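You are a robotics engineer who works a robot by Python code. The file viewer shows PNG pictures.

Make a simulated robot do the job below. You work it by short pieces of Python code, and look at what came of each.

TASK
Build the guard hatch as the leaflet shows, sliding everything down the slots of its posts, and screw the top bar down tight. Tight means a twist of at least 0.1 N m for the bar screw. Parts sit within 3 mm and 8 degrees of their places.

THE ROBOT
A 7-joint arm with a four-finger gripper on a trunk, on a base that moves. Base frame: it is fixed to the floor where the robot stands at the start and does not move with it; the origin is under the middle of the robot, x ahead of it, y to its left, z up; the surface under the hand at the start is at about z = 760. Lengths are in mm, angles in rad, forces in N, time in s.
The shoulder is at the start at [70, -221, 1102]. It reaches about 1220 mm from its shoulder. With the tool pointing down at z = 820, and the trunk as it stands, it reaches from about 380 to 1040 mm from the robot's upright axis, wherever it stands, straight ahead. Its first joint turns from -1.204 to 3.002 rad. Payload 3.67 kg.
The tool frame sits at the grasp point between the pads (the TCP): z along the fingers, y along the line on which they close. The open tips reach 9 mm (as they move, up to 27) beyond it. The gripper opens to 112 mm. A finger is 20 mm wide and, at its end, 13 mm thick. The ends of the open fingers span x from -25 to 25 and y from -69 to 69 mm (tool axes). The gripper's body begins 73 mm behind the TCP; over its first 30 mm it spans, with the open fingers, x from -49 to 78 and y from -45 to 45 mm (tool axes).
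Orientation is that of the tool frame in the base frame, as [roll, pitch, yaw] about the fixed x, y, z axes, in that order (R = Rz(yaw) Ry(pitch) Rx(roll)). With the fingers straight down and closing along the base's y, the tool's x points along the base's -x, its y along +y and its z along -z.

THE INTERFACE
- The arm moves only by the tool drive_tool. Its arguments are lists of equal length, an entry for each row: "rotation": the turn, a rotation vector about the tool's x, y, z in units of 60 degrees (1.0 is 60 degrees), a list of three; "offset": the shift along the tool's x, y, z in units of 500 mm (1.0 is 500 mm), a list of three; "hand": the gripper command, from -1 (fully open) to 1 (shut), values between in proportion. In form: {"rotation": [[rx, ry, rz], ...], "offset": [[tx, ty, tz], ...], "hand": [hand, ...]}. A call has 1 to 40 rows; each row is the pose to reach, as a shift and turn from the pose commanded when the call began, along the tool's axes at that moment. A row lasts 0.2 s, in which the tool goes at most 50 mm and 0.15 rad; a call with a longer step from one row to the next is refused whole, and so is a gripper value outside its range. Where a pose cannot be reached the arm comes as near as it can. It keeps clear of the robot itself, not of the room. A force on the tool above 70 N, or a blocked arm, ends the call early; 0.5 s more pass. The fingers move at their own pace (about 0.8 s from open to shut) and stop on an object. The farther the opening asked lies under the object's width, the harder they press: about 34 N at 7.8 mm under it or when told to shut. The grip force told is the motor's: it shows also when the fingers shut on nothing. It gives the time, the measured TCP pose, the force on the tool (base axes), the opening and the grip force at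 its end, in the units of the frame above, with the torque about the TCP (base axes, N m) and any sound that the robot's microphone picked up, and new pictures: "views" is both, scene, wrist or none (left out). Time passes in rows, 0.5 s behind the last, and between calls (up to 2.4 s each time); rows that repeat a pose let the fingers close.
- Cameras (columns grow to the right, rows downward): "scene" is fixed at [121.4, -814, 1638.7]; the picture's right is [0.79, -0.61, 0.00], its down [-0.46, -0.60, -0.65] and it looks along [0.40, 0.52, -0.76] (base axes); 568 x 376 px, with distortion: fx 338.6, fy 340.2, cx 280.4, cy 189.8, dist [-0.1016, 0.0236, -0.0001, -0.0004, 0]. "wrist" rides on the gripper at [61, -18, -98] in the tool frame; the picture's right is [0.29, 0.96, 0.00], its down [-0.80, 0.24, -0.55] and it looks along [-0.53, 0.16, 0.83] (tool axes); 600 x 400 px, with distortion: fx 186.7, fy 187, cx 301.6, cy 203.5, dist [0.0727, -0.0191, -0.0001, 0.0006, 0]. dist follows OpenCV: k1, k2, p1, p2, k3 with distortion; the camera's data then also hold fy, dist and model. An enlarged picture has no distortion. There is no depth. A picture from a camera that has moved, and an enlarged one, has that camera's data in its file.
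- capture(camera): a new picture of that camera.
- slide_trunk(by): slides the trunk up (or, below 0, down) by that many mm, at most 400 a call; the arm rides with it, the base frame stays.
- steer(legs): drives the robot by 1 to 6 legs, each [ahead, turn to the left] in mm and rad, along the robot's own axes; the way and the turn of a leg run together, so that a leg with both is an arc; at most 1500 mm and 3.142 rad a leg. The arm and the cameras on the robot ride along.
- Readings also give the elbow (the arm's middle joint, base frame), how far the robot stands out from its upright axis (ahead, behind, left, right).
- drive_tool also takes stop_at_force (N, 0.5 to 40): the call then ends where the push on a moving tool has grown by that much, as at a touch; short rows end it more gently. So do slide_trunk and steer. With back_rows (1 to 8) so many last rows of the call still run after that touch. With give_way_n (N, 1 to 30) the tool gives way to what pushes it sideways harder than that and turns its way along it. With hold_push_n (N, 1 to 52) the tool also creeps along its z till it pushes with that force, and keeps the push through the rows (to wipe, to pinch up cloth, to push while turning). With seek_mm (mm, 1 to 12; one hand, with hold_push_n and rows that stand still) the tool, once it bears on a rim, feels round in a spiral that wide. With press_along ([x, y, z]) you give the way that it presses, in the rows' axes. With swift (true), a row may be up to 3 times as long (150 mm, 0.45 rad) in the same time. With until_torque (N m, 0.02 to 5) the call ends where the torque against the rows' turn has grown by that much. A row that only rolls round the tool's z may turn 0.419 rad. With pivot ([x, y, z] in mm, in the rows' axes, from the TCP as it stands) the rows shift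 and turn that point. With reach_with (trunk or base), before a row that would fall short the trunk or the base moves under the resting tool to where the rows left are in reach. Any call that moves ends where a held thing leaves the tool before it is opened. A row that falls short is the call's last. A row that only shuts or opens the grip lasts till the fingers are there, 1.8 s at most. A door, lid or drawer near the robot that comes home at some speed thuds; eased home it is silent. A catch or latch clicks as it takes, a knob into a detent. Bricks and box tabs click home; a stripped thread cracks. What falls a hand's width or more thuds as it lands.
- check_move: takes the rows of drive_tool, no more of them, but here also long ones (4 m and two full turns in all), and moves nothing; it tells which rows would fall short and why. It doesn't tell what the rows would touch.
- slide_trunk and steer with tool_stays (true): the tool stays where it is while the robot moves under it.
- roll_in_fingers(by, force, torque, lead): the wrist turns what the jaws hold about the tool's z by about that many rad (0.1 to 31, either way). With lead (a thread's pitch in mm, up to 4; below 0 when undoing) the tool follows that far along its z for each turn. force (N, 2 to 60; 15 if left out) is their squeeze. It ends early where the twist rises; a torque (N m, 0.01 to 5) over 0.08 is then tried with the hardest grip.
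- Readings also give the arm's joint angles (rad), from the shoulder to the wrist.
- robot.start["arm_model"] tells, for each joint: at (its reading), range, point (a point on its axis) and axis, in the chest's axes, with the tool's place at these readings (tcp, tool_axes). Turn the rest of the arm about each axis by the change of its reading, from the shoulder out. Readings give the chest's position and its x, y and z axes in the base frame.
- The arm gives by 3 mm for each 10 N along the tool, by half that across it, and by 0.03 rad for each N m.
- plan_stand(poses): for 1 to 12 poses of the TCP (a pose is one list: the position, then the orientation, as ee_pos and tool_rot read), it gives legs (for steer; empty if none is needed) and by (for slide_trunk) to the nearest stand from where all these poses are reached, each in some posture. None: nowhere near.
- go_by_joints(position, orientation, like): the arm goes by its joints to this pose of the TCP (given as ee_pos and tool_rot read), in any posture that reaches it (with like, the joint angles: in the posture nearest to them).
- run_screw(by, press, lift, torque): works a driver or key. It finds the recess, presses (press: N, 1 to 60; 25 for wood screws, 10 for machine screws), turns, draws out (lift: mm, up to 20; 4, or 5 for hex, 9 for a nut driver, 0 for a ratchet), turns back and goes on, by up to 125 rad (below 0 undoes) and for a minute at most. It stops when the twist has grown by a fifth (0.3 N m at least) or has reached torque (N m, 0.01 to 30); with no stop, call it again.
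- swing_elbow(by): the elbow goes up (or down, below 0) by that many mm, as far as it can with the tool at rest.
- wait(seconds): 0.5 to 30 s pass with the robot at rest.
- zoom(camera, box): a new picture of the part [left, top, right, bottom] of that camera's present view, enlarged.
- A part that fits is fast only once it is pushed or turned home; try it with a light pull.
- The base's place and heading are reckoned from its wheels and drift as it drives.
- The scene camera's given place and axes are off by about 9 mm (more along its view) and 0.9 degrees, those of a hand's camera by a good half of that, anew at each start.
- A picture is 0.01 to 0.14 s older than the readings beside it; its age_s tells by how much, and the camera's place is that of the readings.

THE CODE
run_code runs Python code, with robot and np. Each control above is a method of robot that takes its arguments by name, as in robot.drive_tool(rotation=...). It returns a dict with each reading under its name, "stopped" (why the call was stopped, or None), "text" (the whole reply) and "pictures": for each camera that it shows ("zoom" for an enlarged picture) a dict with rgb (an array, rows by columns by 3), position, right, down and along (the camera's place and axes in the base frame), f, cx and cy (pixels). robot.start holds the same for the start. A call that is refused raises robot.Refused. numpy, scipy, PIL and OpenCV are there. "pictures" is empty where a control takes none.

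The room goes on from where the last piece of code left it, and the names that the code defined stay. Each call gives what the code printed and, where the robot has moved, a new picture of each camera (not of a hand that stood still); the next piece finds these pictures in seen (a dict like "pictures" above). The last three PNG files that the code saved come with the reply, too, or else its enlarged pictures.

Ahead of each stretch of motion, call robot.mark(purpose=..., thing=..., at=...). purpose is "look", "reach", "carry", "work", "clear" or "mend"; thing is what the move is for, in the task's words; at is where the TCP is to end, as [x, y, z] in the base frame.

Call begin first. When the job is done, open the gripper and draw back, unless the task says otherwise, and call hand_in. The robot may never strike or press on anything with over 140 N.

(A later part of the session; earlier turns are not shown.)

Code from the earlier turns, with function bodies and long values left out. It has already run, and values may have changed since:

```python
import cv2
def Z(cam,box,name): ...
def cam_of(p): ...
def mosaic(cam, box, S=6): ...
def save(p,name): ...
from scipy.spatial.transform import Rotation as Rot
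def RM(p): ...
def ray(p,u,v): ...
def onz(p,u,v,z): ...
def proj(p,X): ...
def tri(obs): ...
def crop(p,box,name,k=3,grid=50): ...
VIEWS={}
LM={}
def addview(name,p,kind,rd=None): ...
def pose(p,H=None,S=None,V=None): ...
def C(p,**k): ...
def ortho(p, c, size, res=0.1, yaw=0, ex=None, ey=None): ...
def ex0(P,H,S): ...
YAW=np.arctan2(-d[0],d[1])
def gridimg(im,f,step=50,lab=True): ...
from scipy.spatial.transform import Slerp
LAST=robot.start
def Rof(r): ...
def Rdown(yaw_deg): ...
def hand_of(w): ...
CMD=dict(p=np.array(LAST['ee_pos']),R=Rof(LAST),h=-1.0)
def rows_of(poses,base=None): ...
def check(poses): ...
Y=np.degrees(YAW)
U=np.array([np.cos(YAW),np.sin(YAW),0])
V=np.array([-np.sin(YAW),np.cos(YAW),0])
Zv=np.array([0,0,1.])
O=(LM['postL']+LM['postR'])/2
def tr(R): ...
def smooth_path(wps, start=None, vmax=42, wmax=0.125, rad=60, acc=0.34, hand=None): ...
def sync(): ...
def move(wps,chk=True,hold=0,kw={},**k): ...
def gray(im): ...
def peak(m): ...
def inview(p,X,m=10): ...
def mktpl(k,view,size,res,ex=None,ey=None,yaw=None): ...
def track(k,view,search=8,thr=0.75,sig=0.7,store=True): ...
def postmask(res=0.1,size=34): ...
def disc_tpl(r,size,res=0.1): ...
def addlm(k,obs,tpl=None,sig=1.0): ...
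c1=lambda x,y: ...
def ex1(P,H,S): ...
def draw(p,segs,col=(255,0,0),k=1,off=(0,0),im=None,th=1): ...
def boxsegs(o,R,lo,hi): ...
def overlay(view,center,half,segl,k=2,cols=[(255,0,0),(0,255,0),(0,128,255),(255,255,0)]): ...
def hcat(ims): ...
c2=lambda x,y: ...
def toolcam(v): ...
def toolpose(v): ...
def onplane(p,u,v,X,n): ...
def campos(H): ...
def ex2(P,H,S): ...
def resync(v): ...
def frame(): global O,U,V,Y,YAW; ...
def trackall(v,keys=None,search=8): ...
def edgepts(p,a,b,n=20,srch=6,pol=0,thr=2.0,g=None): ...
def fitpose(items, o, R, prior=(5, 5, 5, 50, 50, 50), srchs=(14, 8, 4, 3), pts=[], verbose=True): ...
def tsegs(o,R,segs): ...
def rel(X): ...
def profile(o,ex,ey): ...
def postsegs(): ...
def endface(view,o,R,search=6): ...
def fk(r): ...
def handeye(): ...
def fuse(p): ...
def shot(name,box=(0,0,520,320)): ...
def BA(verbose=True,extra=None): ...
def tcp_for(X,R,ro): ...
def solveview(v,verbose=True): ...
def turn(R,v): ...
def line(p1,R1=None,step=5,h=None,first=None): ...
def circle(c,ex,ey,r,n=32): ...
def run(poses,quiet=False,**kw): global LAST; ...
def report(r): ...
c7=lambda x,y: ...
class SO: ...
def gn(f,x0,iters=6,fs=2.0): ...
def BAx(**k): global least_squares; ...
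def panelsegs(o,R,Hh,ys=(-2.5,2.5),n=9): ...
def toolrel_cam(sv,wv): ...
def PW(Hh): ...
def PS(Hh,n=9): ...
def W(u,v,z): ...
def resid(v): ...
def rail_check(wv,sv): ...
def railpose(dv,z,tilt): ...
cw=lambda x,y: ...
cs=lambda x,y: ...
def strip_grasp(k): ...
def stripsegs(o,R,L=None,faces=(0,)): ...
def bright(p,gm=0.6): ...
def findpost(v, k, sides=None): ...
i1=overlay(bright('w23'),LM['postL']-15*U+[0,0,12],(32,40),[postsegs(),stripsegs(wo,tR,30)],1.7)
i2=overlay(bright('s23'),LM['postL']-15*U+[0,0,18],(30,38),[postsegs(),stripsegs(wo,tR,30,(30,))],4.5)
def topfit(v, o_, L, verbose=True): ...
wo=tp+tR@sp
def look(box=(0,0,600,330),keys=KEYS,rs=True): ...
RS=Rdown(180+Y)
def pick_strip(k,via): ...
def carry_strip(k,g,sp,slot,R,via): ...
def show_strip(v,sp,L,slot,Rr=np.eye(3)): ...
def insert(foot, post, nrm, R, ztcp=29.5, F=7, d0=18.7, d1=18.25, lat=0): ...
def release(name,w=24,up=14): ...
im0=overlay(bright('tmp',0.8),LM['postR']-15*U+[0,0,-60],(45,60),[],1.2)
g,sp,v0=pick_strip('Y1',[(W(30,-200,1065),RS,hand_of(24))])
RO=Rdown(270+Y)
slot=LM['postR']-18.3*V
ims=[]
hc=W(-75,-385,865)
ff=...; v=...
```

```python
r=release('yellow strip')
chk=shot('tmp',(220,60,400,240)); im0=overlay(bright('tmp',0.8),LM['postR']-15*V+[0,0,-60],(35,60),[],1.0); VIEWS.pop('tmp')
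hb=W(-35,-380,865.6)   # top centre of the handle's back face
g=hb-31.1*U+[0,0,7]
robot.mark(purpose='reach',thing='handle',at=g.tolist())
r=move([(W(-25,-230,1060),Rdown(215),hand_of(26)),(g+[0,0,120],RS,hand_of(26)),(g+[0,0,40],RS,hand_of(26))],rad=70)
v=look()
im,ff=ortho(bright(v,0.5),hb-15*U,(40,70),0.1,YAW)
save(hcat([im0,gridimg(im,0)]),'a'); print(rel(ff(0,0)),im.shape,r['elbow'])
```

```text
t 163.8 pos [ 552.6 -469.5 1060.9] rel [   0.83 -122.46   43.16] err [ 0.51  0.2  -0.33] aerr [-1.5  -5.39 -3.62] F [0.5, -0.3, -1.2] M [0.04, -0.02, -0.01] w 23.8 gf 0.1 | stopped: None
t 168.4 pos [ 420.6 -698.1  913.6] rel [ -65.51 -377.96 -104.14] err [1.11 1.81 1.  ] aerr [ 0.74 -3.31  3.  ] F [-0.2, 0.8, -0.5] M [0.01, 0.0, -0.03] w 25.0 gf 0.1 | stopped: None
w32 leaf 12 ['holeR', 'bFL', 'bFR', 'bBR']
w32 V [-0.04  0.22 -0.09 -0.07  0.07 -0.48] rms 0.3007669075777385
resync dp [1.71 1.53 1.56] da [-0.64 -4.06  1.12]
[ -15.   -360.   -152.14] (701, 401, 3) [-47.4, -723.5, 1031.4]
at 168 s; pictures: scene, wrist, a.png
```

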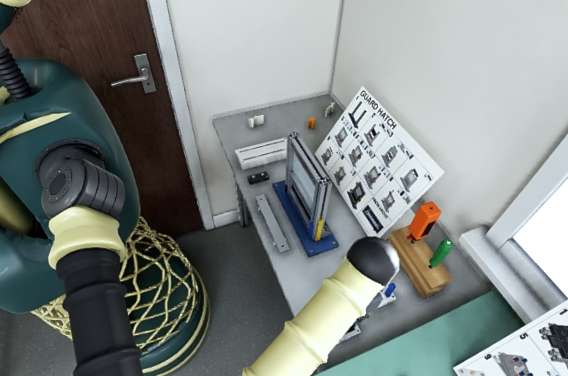

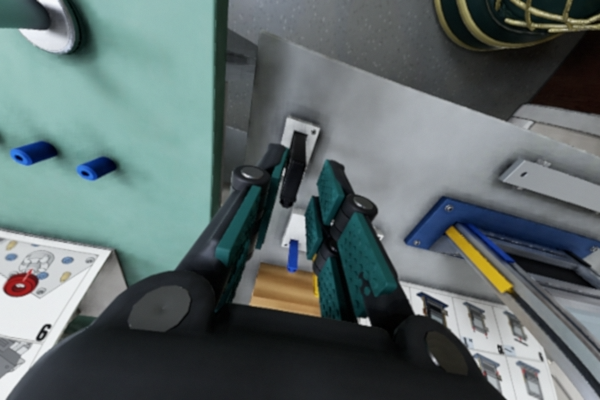

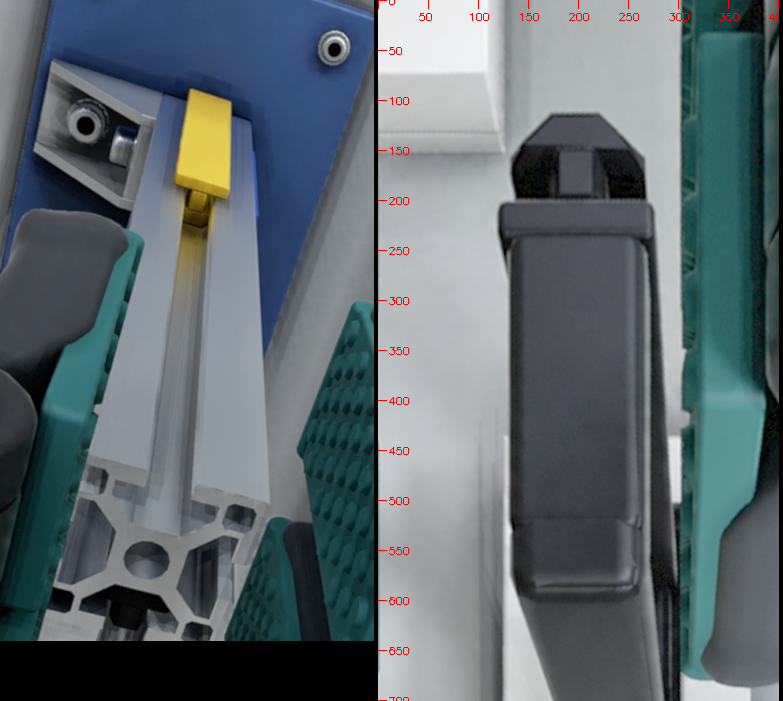

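```python
p=C(v); full=VIEWS[v]['rgb']; print(full.shape)
save(cv2.resize(full[:1500,:1500],None,fx=0.5,fy=0.5,interpolation=cv2.INTER_AREA),'a')
raw=robot.capture(camera='wrist')['pictures']['wrist']
def und(raw,u,v_):
    K=np.array([[raw['f'],0,raw['cx']],[0,raw['fy'],raw['cy']],[0,0,1]]); x=cv2.undistortPoints(np.array([[[u,v_]]],float),K,np.array(raw['dist']))[0,0]; return x[0]*p['f']+p['cx'],x[1]*p['f']+p['cy']
for uv_ in[(50,22),(215,5),(215,200),(0,12)]: print(uv_,onz(p,*und(raw,*uv_),760),rel(onz(p,*und(raw,*uv_),760)))
print(rel(LAST['elbow']),LAST['stands out'])
```

```text
(2291, 3580, 3)
(50, 22) [ 323.68 -938.51  760.  ] [ -94.91 -635.5  -257.74]
(215, 5) [ 308.14 -778.5   760.  ] [-152.5  -485.41 -257.74]
(215, 200) [ 522.13 -831.82  760.  ] [  67.96 -479.81 -257.74]
(0, 12) [ 311.96 -988.9   760.  ] [ -92.78 -687.19 -257.74]
[-509.85 -527.08   13.66] [472.0, 280.0, 300.0, 802.0]
at 168 s; pictures: a.png
```

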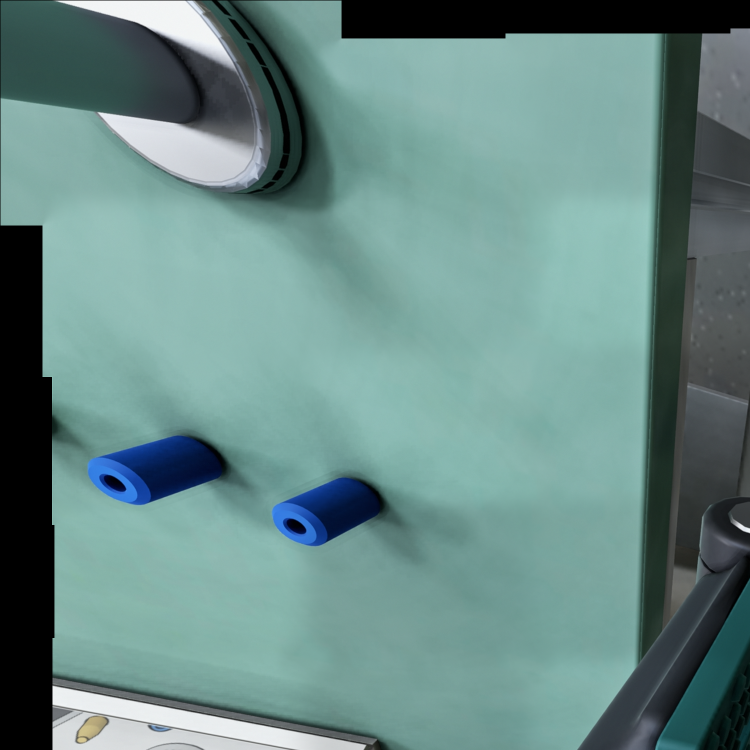

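```python
hb=W(-34.9,-379.8,865.6); g=hb-31.1*U+[0,0,7]+0.1*V
ps=smooth_path([(g,RS,hand_of(24))],vmax=20)+[(g,RS,hand_of(24)),(g,RS,1.0),(g,RS,1.0)]
r=run(ps); assert 11<r['width']<14.6 and not r['stopped']
v=look((160,40,600,330),rs=False); tp,tR=toolpose(v); hp=tR.T@(hb-tp); print('in hand',hp)
hp=hp*[1,0,1]+[0,-0.1,0]; sp=hp+[3,0,0]
slot=LM['postR']-18.3*U; tg=tcp_for(slot+[0,0,108],RS,sp)
robot.mark(purpose='carry',thing='handle',at=(tg+[0,0,-178]).tolist())
r=move([(g+[0,0,75],RS),(tg-90*V+[0,0,15],RS),(tg+[0,0,16],RS),(tg,RS)],rad=[35,70,14],vmax=40)
v=look(); tp,tR=toolpose(v); wo=tp+tR@sp; print('foot',rel(wo+tR@[0,0,100])-rel(slot),'elbow',r['elbow'])
def handlesegs(o,R): return boxsegs(o,R,[0.5,-6.5,0],[36.3,6.5,100])+stripsegs(o,R,None,(0,100))
i1=overlay(bright(v,0.5),slot+[0,0,45],(36,75),[postsegs(),handlesegs(wo,tR)],1.2); save(i1,'a')
```

```text
t 170.4 pos [ 419.6 -700.6  871. ] rel [ -65.81 -380.63 -146.74] err [-0.07 -0.95 -1.6 ] aerr [-1.    2.35 -0.  ] F [0.7, -0.7, -0.4] M [0.0, 0.03, -0.01] w 13.8 gf 33.7 | stopped: None
   mean force : [-0.09, 0.05, 0.04]
w33 leaf 5 ['holeR', 'bFR', 'bBR', 'rackscr']
w33 V [-0.19 -0.33 -0.28 -0.89  0.95 -0.3 ] rms 0.2259553509738553
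in hand [-30.6    1.71   4.87]
Traceback (most recent call last):
  File "code70", line 9, in <module>
    r=move([(g+[0,0,75],RS),(tg-90*V+[0,0,15],RS),(tg+[0,0,16],RS),(tg,RS)],rad=[35,70,14],vmax=40)
  File "code11", line 53, in move
    if 'every row is in reach' not in t: raise RuntimeError(t)
                                         ^^^^^^^^^^^^^^^^^^^^^
RuntimeError: would fall short: row 10 (row 10: joint 6 at its end (1 is at the shoulder); short by 19.0 mm and 0.0 rad; another posture of the arm reaches the last pose; with reach_with the robot looks for a place from which the rows are in reach)
at 170 s; pictures: scene, wrist, 1716_zoom.png, 1717_zoom.png, 1718_zoom.png
```

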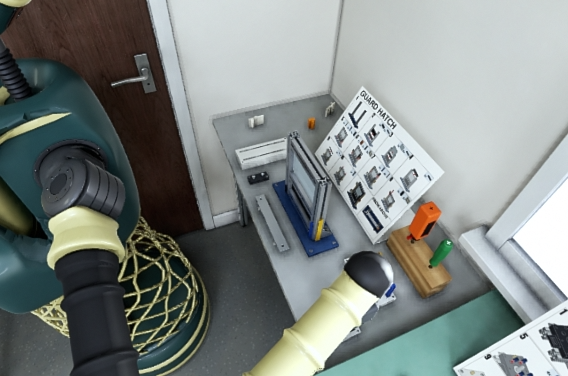

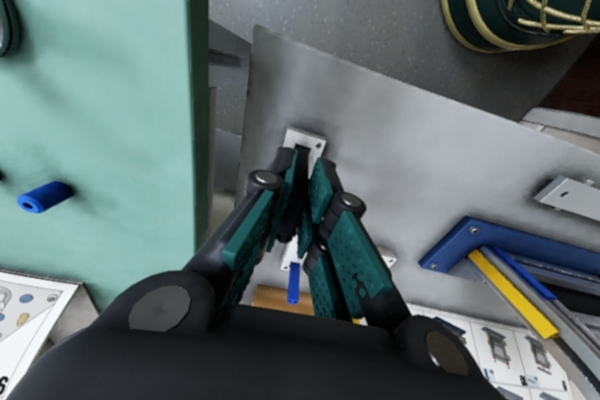

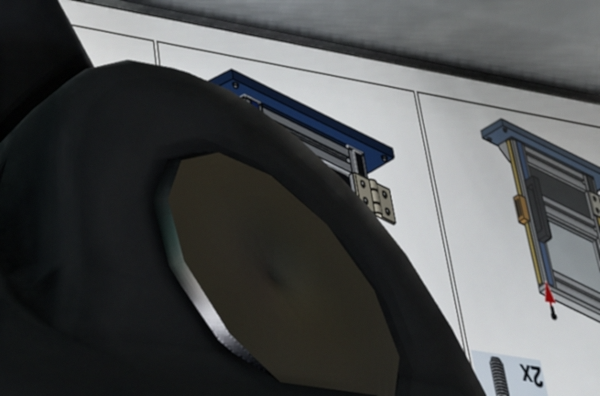

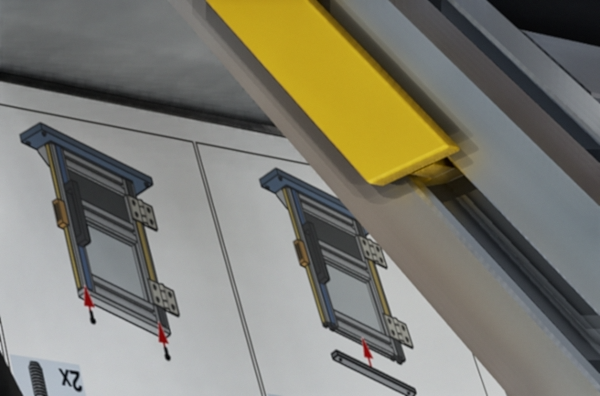

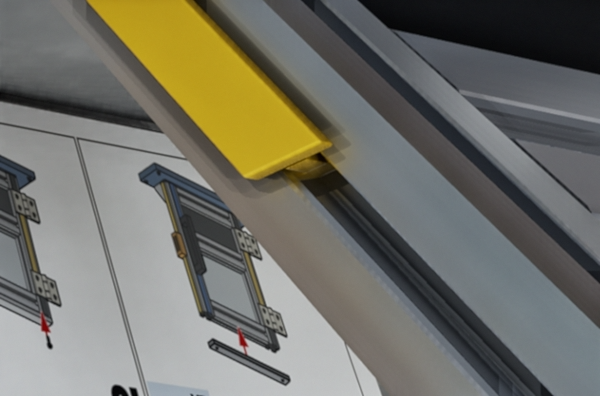

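```python
r=robot.slide_trunk(by=190); LAST=r; CMD['p']=CMD['p']+[0,0,190]; report(r); print(r['joint angles'],r['elbow'],r['chest position'])
ps=smooth_path([(tg-90*V+[0,0,15],RS),(tg+[0,0,16],RS),(tg,RS)],rad=[70,14],vmax=40)
print(robot.check_move(**rows_of(ps))['text'])
save(np.zeros((8,8,3),np.uint8),'a')
```

```text
t 173.0 pos [ 420.3 -700.4 1059.6] rel [ -65.19 -380.25   41.86] err [ 0.63 -0.75 -3.  ] aerr [-1.    2.35 -0.  ] F [-0.7, 0.4, 0.0] M [0.03, 0.0, 0.0] w 13.8 gf 33.6 | stopped: None
[2.039, 1.923, 1.216, 2.04, -1.679, -1.726, 0.405] [-53.7, -719.7, 1218.3] [0.2, -7.9, 1296.3]
every row is in reach
at 173 s; pictures: scene, wrist, a.png
```

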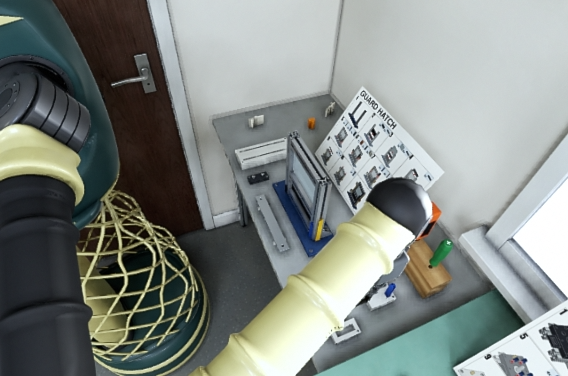

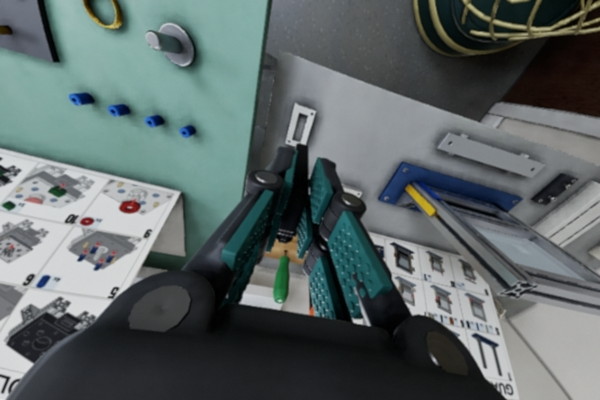

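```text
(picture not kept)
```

```python
r=run(ps)
v=look(); tp,tR=toolpose(v); wo=tp+tR@sp; print('foot',rel(wo+tR@[0,0,100])-rel(slot),'elbow',r['elbow'])
def handlesegs(o,R): return boxsegs(o,R,[0.5,-6.8,0],[36.3,6.8,100])+stripsegs(o,R,None,(0,100))
i1=overlay(bright(v,0.5),slot+[0,0,50]-12*U,(36,85),[postsegs(),handlesegs(wo,tR)],1.2); save(i1,'a')
```

```text
t 175.4 pos [ 513.9 -432.2 1127.4] rel [-46.4  -96.81 109.66] err [-1.01 -1.79 -3.21] aerr [ 2.93 -2.88  1.  ] F [-0.1, 0.2, -1.3] M [0.0, 0.0, 0.0] w 13.8 gf 33.6 | stopped: None
w34 leaf 7 ['holeL', 'holeR', 'sbA', 'sbB', 'bFL', 'bFR', 'bBR', 'prack', 'rackscr']
w34 V [-0.47  0.07  0.62 -0.62 -0.07 -0.02] rms 0.27242289436808936
resync dp [-0.67 -2.27 -2.72] da [ 2.35 -2.73  0.83]
foot [ 0.17 -2.03  5.34] elbow [141.5, -737.4, 1319.5]
at 175 s; pictures: scene, wrist, a.png
```

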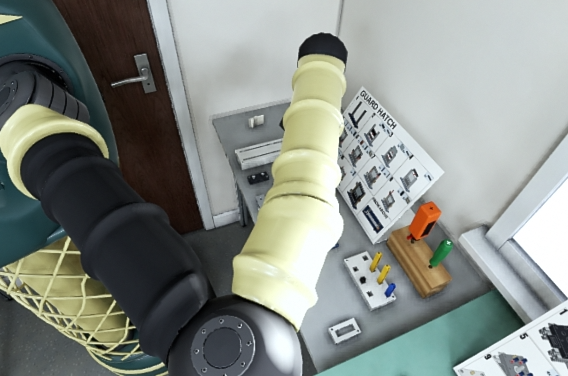

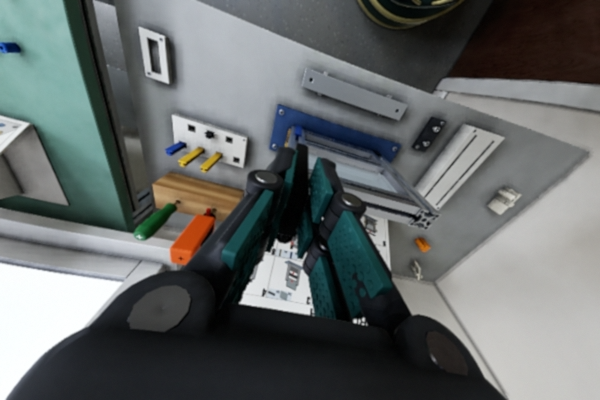

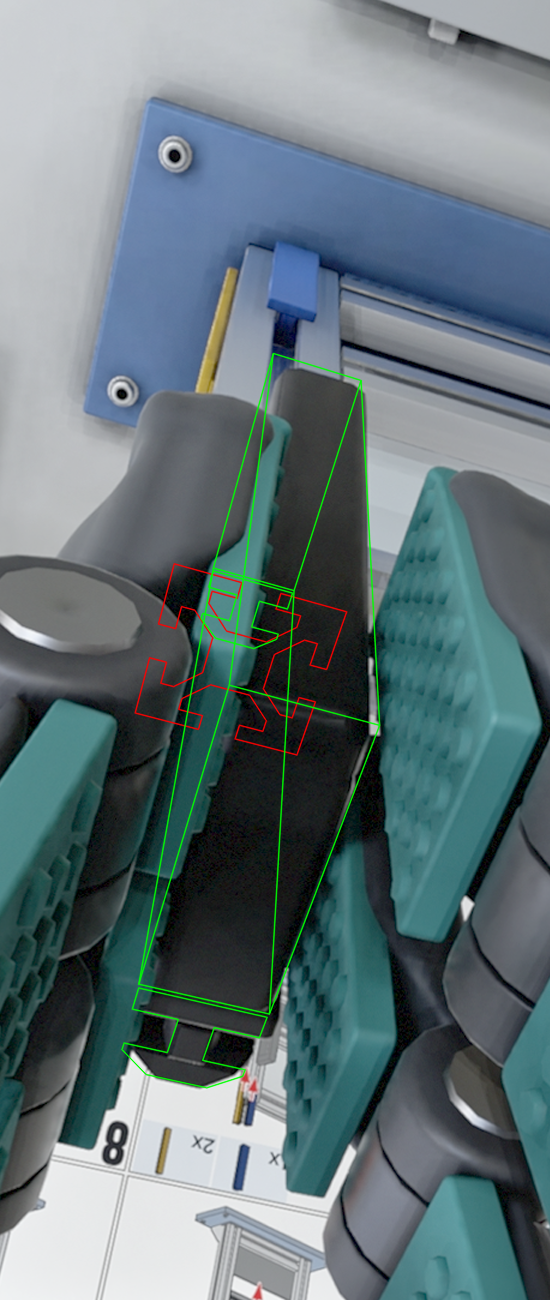

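```python
tp3,tR3=toolpose('w33'); Rin=tR3.T@RS; print(Rot.from_matrix(Rin).as_rotvec()*1e3)
ims=[]
for vv in('w33',v):
    q=bright(toolcam(vv),0.45)
    ims.append(np.vstack([overlay(q,sp+[0,0,0],(14,12),[handlesegs(sp,Rin)],2),overlay(q,sp+[36,0,0],(14,10),[handlesegs(sp,Rin)],2)[:, :100].copy()*0][:1]))
    ims.append(overlay(q,sp+[36,0,45],(14,30),[handlesegs(sp,Rin)],1.8))
save(hcat(ims),'a')
```

```text
[-2.53 -2.94  0.91]
at 175 s; pictures: a.png
```

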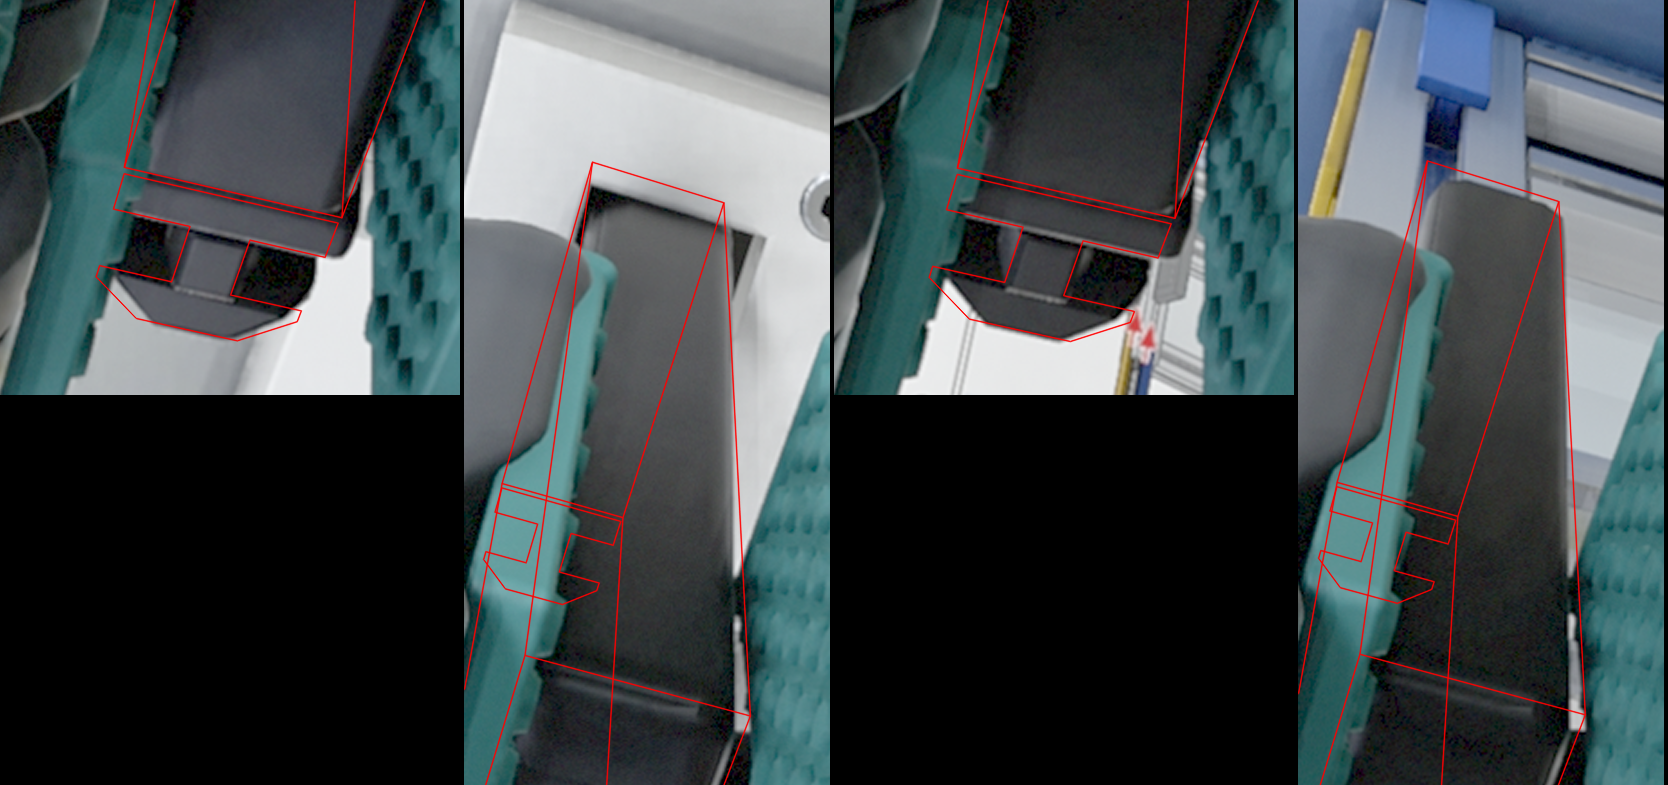

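```python
def insert(foot,post,nrm,R,zend,F=7,d0=18.7,d1=18.3,lat=0,step=4.5):
    side=np.cross(Zv,nrm)
    def P(d,z): return tcp_for(post+d*nrm+lat*side+[0,0,z],R,foot)
    p1=P(d0,2.5); p2=P(d0,-1.5); p3=P(d1,-4); p4=P(d1,zend)
    Rm=Slerp([0,1],Rot.from_matrix([CMD['R'],R]))(0.5).as_matrix()
    ps=[((CMD['p']+p1)/2,Rm,1.0),(p1,R,1.0)]+line(p2,R,2,first=p1)+line(p3,R,2,first=p2)+line(p4,R,step,first=p3)+[(p4,R,1.0)]
    r=run(ps,stop_at_force=F)
    print('foot',rel(np.array(r['ee_pos'])+R@foot)-rel(post)); return r
foot=sp+Rin@[0,0,100]+[0,0.4,0]
r=insert(foot,LM['postR'],-U,RS@Rin.T,-174.5,F=8,step=6)
save(np.zeros((8,8,3),np.uint8),'a')
```

```text
t 177.4 pos [ 514.5 -428.9 1120.6] rel [-46.7  -93.47 102.86] err [-0.32  1.91  0.  ] aerr [-4.27 -3.95  0.09] F [-0.3, -0.4, 1.0] M [-0.05, -0.09, -0.02] w 13.8 gf 33.8 | stopped: stopped in row 8: the force on the tool changed by as much as was asked; the commanded pose now lies on the row's line, as far along as the tool got
foot [-19.12   1.76  -2.09]
at 177 s; pictures: scene, wrist, a.png
```

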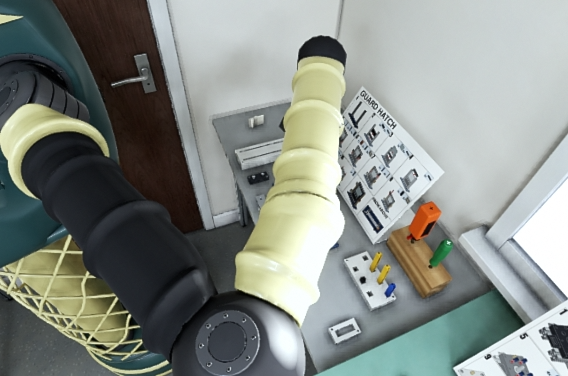

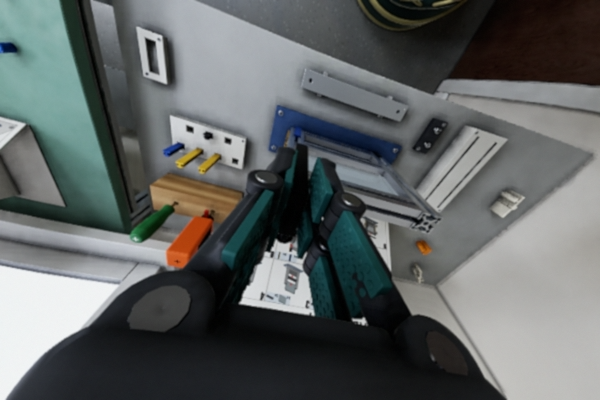

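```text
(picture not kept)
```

```python
v2=look(rs=False); tp,tR=toolpose(v2); print('foot',rel(tp+tR@foot)-rel(LM['postR']),'cmd',rel(CMD['p']+CMD['R']@foot)-rel(LM['postR']),Rot.from_matrix(tR@CMD['R'].T).as_rotvec()*1e3)
ims=[]
for vv in(v,v2):
    q=bright(toolcam(vv),0.45)
    ims.append(overlay(q,sp+[0,0,0],(14,12),[handlesegs(sp,Rin)],2))
    ims.append(overlay(q,sp+[36,0,75],(14,16),[handlesegs(sp,Rin)],2.5))
save(hcat(ims),'a')
```

```text
w35 leaf 7 ['holeL', 'holeR', 'sbA', 'sbB', 'bFL', 'bFR', 'bBR', 'prack', 'rackscr']
w35 V [ 0.15 -0.   -0.38  2.9   2.56  0.13] rms 0.3039547590564823
foot [-18.06   0.86  -1.45] cmd [-18.3   -0.    -2.09] [-0.74 -1.15  0.64]
at 177 s; pictures: a.png
```

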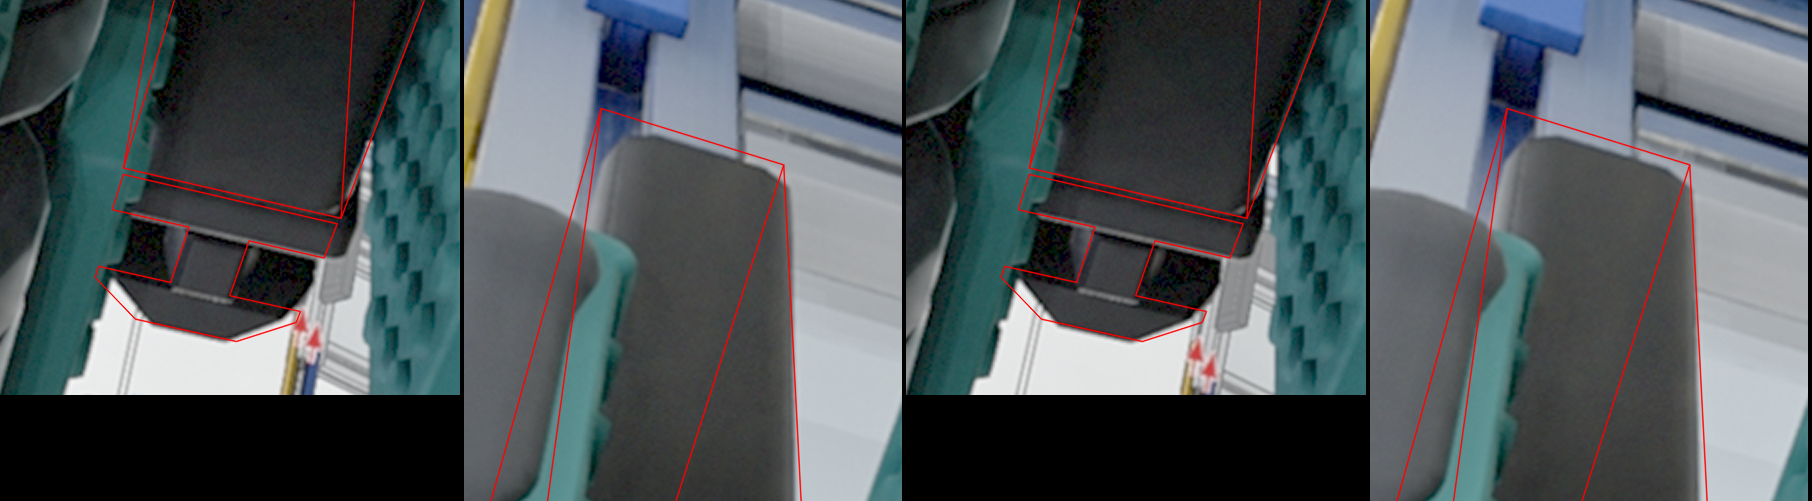

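```python
R1=CMD['R'].copy(); p0=CMD['p'].copy()
p1=p0+[0,0,1.5]; p2=p1-1.0*U-0.9*V; p3=p2+[0,0,-5.5]; p4=p3+0.6*U+[0,0,-4]; p5=p4+[0,0,-8]
ps=[(p1,R1,1.0),(p2,R1,1.0)]+line(p3,R1,1.4,first=p2)+line(p4,R1,2,first=p3)+line(p5,R1,3,first=p4)+[(p5,R1,1.0)]*2
r=run(ps,stop_at_force=8); print('foot',rel(np.array(r['ee_pos'])+R1@foot)-rel(LM['postR']))
save(np.zeros((8,8,3),np.uint8),'a')
```

```text
t 180.9 pos [ 514.3 -430.  1104. ] rel [-46.6  -94.58  86.26] err [ 0.11  1.57 -0.6 ] aerr [-3.21 -0.09 -0.9 ] F [-0.1, 0.7, -0.4] M [-0.03, 0.03, 0.04] w 13.8 gf 33.8 | stopped: None
   mean force : [0.02, -0.35, -0.52]
foot [-19.01   0.65 -18.69]
at 181 s; pictures: scene, wrist, a.png
```

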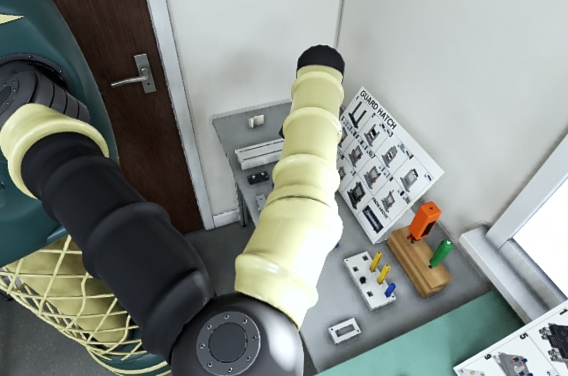

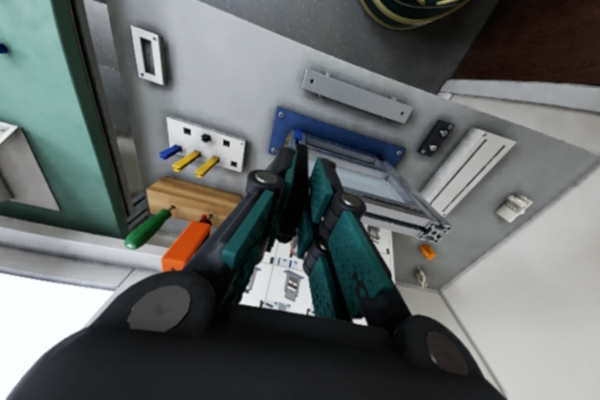

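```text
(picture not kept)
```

```python
p1=CMD['p']+[0,0,-157.5]+0.2*U
r=run(line(p1,R1,6),stop_at_force=8); print('foot',rel(np.array(r['ee_pos'])+R1@foot)-rel(LM['postR']),r['elbow'])
# next parts
ims=[]
cc=W(225,395,802)
for vv in('w10','w18','w9'):
    im,ff=ortho(C(vv),cc,50,0.1,YAW); ims.append(gridimg(im,0))
save(hcat(ims),'a'); print(rel(ff(0,0)))
```

```text
t 188.0 pos [ 515.2 -431.   950.4] rel [-45.47 -95.31 -67.34] err [0.82 0.63 0.  ] aerr [-3.47 -1.06  1.1 ] F [2.2, 0.6, -0.3] M [0.0, 0.01, 0.01] w 13.8 gf 33.6 | stopped: stopped in row 27: the force on the tool changed by as much as was asked; the commanded pose now lies on the row's line, as far along as the tool got
foot [ -17.88   -0.08 -172.29] [166.3, -734.8, 1303.0]
[ 250.    420.   -215.74]
at 188 s; pictures: scene, wrist, a.png
```

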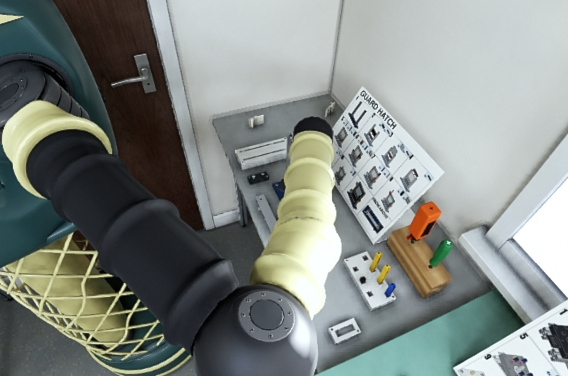

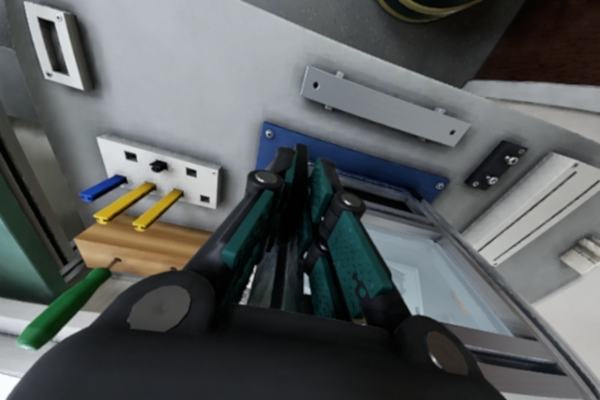

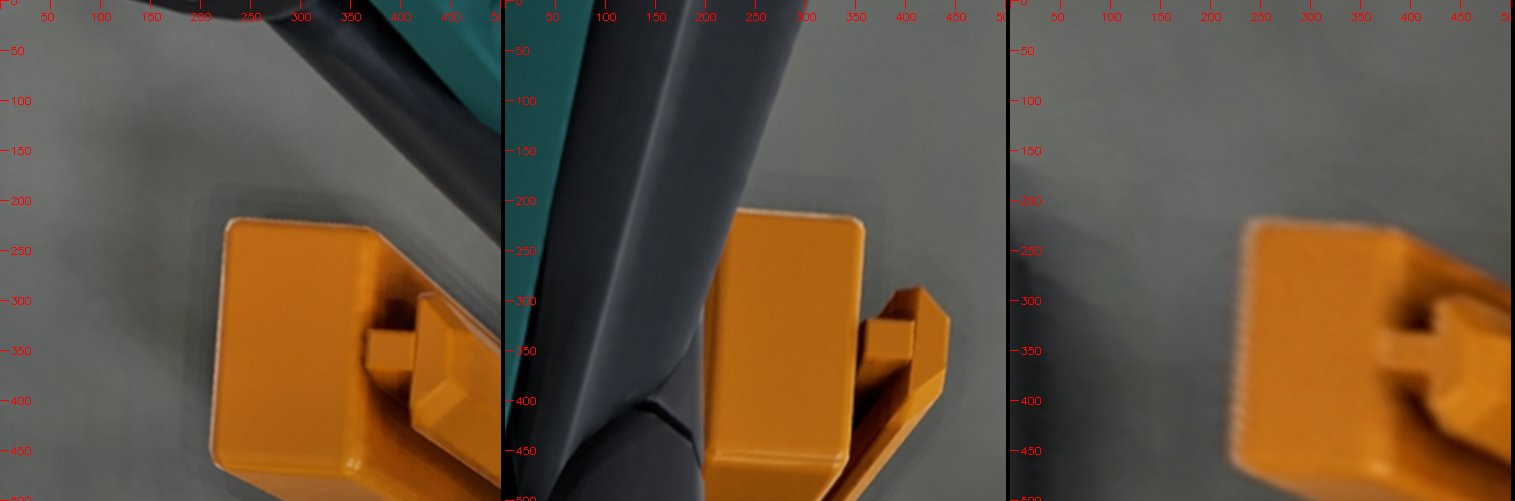

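```python
yc=Y+90-3.5; RK=Rdown(yc); nK=RK[:,0]
cb=W(215.5,383.3,801.5)   # top centre of the catch's back face
g=cb+27.6*nK+[0,0,12]
robot.mark(purpose='clear',thing='handle',at=(CMD['p']+[0,0,115]).tolist())
p0=CMD['p'].copy(); R0=CMD['R'].copy()
ps=[(p0,R0,hand_of(26))]*2+smooth_path([(p0+[0,0,115]-3*U,RS,hand_of(30))],start=(p0,R0,hand_of(26)),vmax=40)
r=run(ps)
robot.mark(purpose='reach',thing='catch',at=g.tolist())
ps=smooth_path([(W(20,140,1085),Rdown(125),hand_of(36)),(g+[0,0,170]-15*U-15*V,Rdown(yc+5),hand_of(40)),(g+[0,0,55],RK,hand_of(40))],rad=70)
print(robot.check_move(**rows_of(ps))['text'],len(ps))
ps=smooth_path([(W(20,140,1085),Rdown(125),hand_of(36)),(g+[0,0,170]-15*U-15*V,Rdown(yc+5),hand_of(40))],rad=70)
print(r['joint angles'],r['elbow'])
chk=shot('tmp',(220,60,400,280)); im0=overlay(bright('tmp',0.6),LM['postR']-25*U+[0,0,-70],(35,70),[],1.0); VIEWS.pop('tmp'); save(im0,'a')
```

```text
t 190.0 pos [ 509.7 -429.8 1065.2] rel [-51.09 -95.62  47.46] err [-1.79  1.03 -0.2 ] aerr [-3.2   1.92  2.  ] F [-0.9, 0.3, 0.1] M [-0.04, -0.04, 0.03] w 30.1 gf 0.1 | stopped: None
every row is in reach 19
[2.056, 1.491, 1.051, 2.276, -1.567, -1.524, 1.042] [143.3, -737.0, 1310.8]
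at 190 s; pictures: scene, wrist, a.png
```

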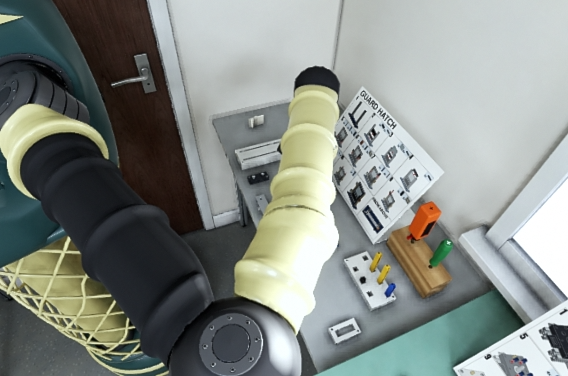

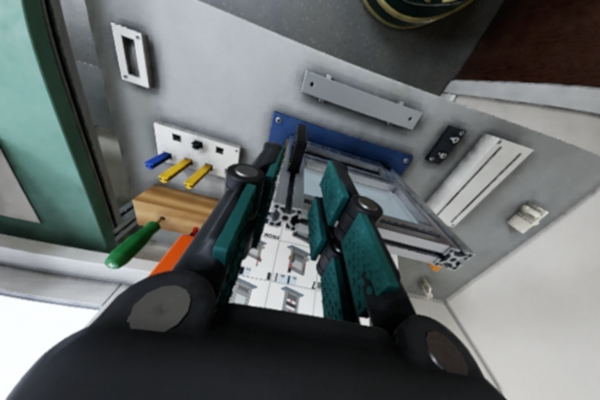

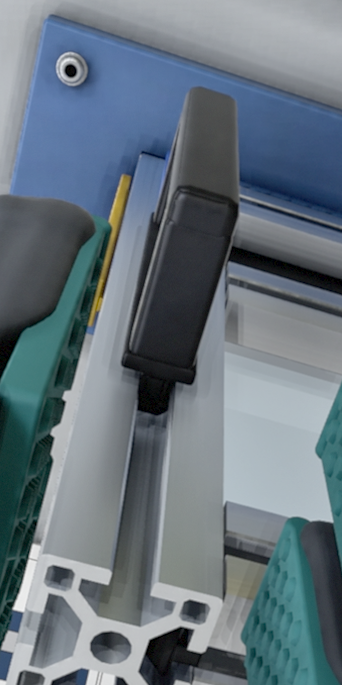

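```python
r=move([(W(20,140,1085),Rdown(125),hand_of(36)),(g+[0,0,170]-15*U-15*V,Rdown(yc+5),hand_of(40)),(g+[0,0,55],RK,hand_of(40))],rad=70)
print(r['joint angles'],r['elbow'])
v=look(keys=['prack2','prack'])
im,ff=ortho(C(v),cb,(50,50),0.08,np.radians(Y-3.5)); 
save(hcat([gridimg(im,0),cv2.resize(VIEWS[v]['rgb'],None,fx=0.27,fy=0.27,interpolation=cv2.INTER_AREA)]),'a'); print(im.shape)
```

```text
t 194.4 pos [902.8 -13.  866.3] rel [ 216.8   410.82 -151.44] err [-0.37  0.08 -2.2 ] aerr [-2.41 -0.86 -1.12] F [0.1, -0.6, 0.3] M [0.01, 0.01, 0.01] w 39.6 gf 0.1 | stopped: None
[1.562, 0.25, 1.115, 1.133, -1.374, -1.157, 2.745] [582.2, -320.4, 1275.5]
w36 leaf 2 ['prack2']
w36 V [-0.33 -0.19 -0.39  0.1  -0.18 -1.03] rms 0.20759334288087306
resync dp [-0.62 -1.59 -2.28] da [-2.15  0.44 -2.3 ]
(625, 625, 3)
at 194 s; pictures: scene, wrist, a.png
```

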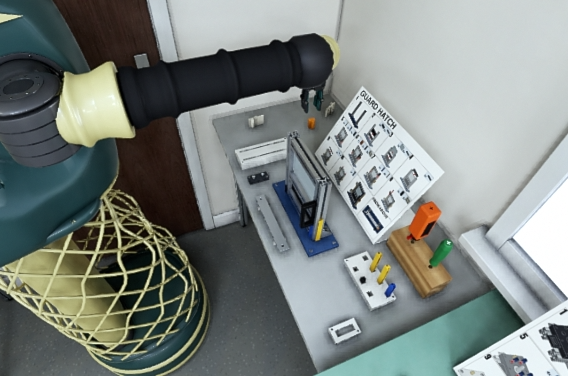

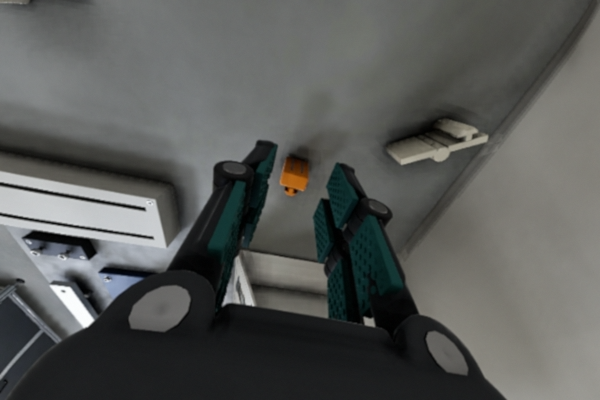

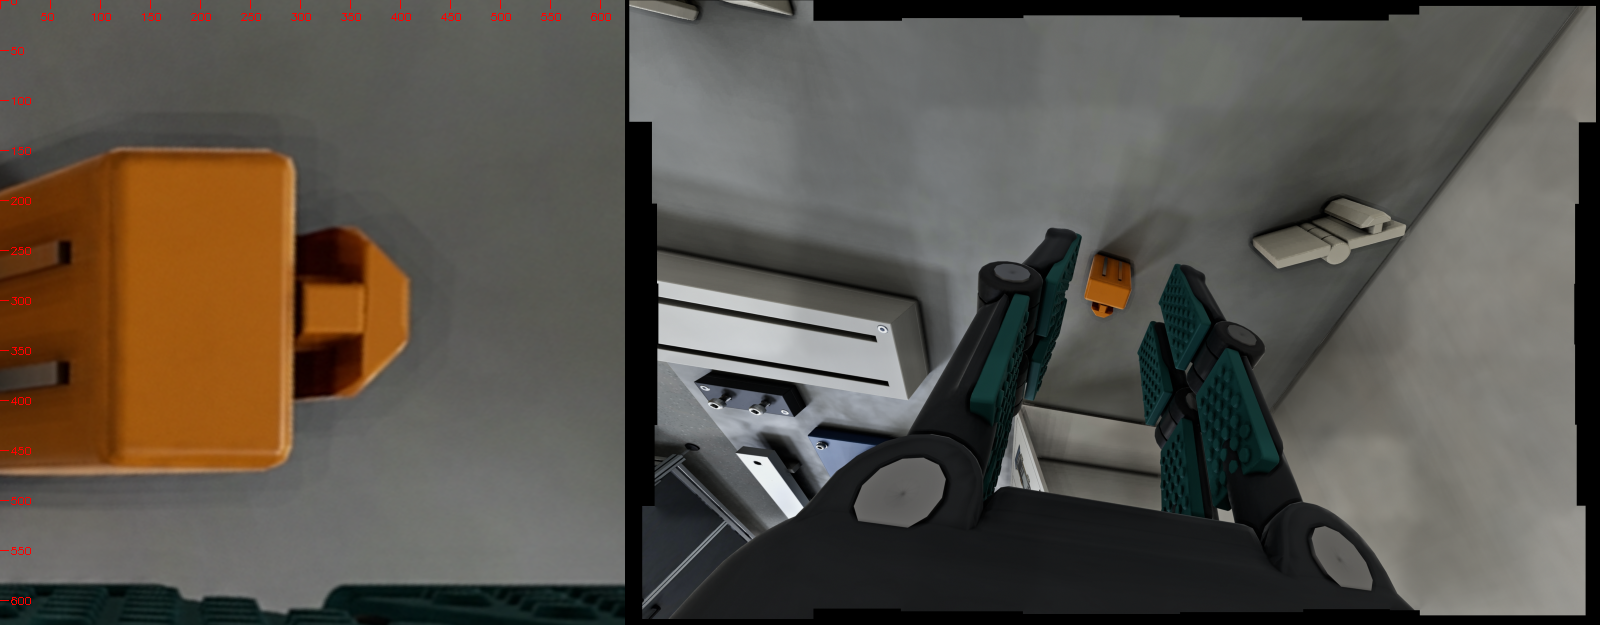

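```python
vh=v; cb=ff(299,308.5); nk_h=(C(vh),*proj(C(vh),ff(362,308.5))[0])
g=cb+27.6*nK+[0,0,12]+0.1*RK[:,1]
ps=smooth_path([(g,RK,hand_of(38))],vmax=20)+[(g,RK,hand_of(38)),(g,RK,1.0),(g,RK,1.0)]
r=run(ps); assert 22<r['width']<27 and not r['stopped']
v=look(keys=['prack2','prack'],rs=False); vg=v
q=toolcam(v); tp,tR=toolpose(v); print(tR.T@(cb-tp),tp-g)
im,ff2=ortho(q,[-25,0,12],(50,36),0.06,ex=np.array([-1.,0,0]),ey=np.array([0,-1.,0])); save(gridimg(im,0),'a'); print(im.shape)
```

```text
t 197.4 pos [903.4 -12.3 814.9] rel [ 217.2   411.66 -202.84] err [-0.47 -0.08  1.4 ] aerr [-1.7   1.21 -1.12] F [0.6, 0.9, 2.2] M [0.02, 0.01, -0.03] w 26.1 gf 33.5 | stopped: None
   mean force : [0.19, 0.11, 0.56]
w37 leaf 0 ['prack2']
w37 V [ 0.2   0.16 -0.46  0.13 -0.45 -0.1 ] rms 0.07177378663143369
[-26.83   0.2   12.55] [-0.47 -0.62  0.49]
(601, 833, 3)
at 197 s; pictures: scene, wrist, a.png
```

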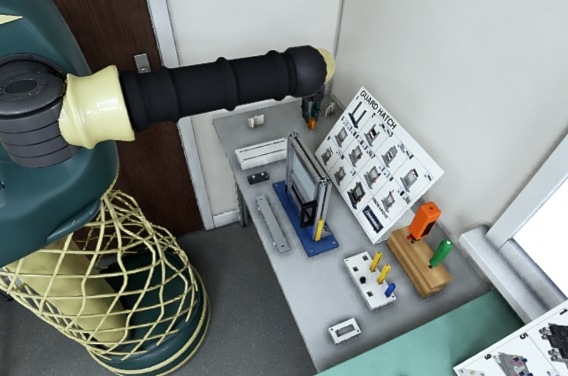

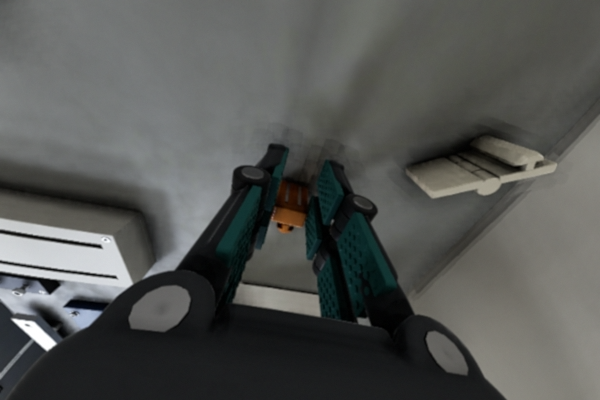

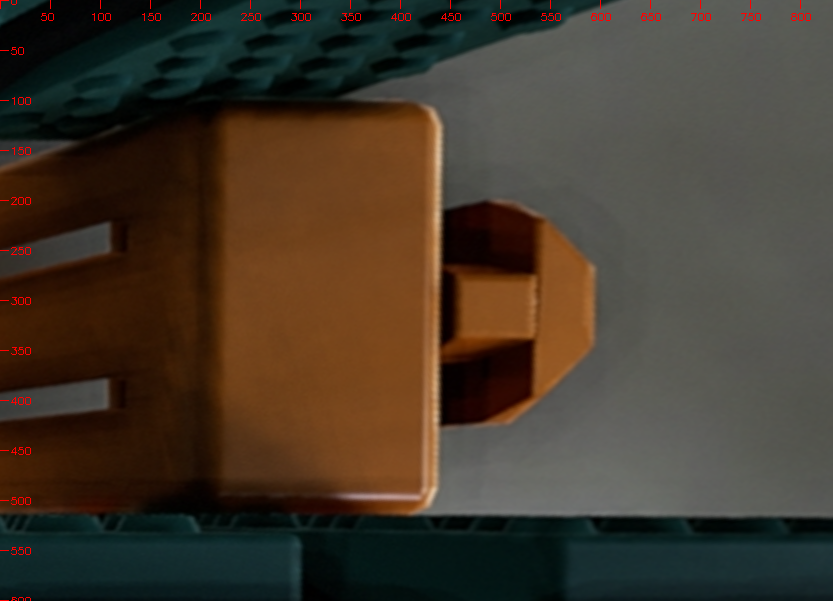

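```python
sp=np.array([-28.0+3,-0.3,12.85]); Rin=tR.T@RK; print(Rot.from_matrix(Rin).as_rotvec()*1e3)
foot=sp+Rin@[0,0,40]
RO=Rdown(270+Y); slot=LM['postR']-18.9*V; tg=tcp_for(slot+[0,0,8],RO,foot)
robot.mark(purpose='carry',thing='catch',at=[tg[0],tg[1],O[2]-68])
r=move([(g+[0,0,60],RK),(W(150,350,1020),Rdown(105)),(W(20,110,1105),Rdown(175)),(tg+[0,0,20],RO),(tg,RO)],rad=[30,80,80,16],vmax=40,wmax=0.135)
v=look(); tp,tR=toolpose(v); wo=tp+tR@sp; print('foot',rel(tp+tR@foot)-rel(slot),'elbow',r['elbow'])
def catchsegs(o,R): return boxsegs(o,R,[-3,-13,0],[12,13,40])+stripsegs(o,R,None,(0,))[3:11]
i1=overlay(bright(v,0.8),slot+[0,0,20],(30,45),[postsegs(),catchsegs(wo,tR)],1.6)
sv='s'+v[1:]; addview(sv,mosaic('scene',[290,130,370,190]),'s')
i2=overlay(sv,slot+[0,0,20],(36,42),[postsegs(),catchsegs(wo,tR)],3.5)
save(hcat([i1,i2]),'a')
```

```text
[-2.17  2.3  -1.07]
Traceback (most recent call last):
  File "code81", line 6, in <module>
    r=move([(g+[0,0,60],RK),(W(150,350,1020),Rdown(105)),(W(20,110,1105),Rdown(175)),(tg+[0,0,20],RO),(tg,RO)],rad=[30,80,80,16],vmax=40,wmax=0.135)
  File "code11", line 53, in move
    if 'every row is in reach' not in t: raise RuntimeError(t)
                                         ^^^^^^^^^^^^^^^^^^^^^
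RuntimeError: would fall short: row 27, 28 (row 27: joint 2, 7 at its end (1 is at the shoulder); short by 1.0 mm and 0.401 rad; another posture of the arm reaches the last pose; with reach_with the robot looks for a place from which the rows are in reach)
at 197 s; pictures: scene, wrist
```

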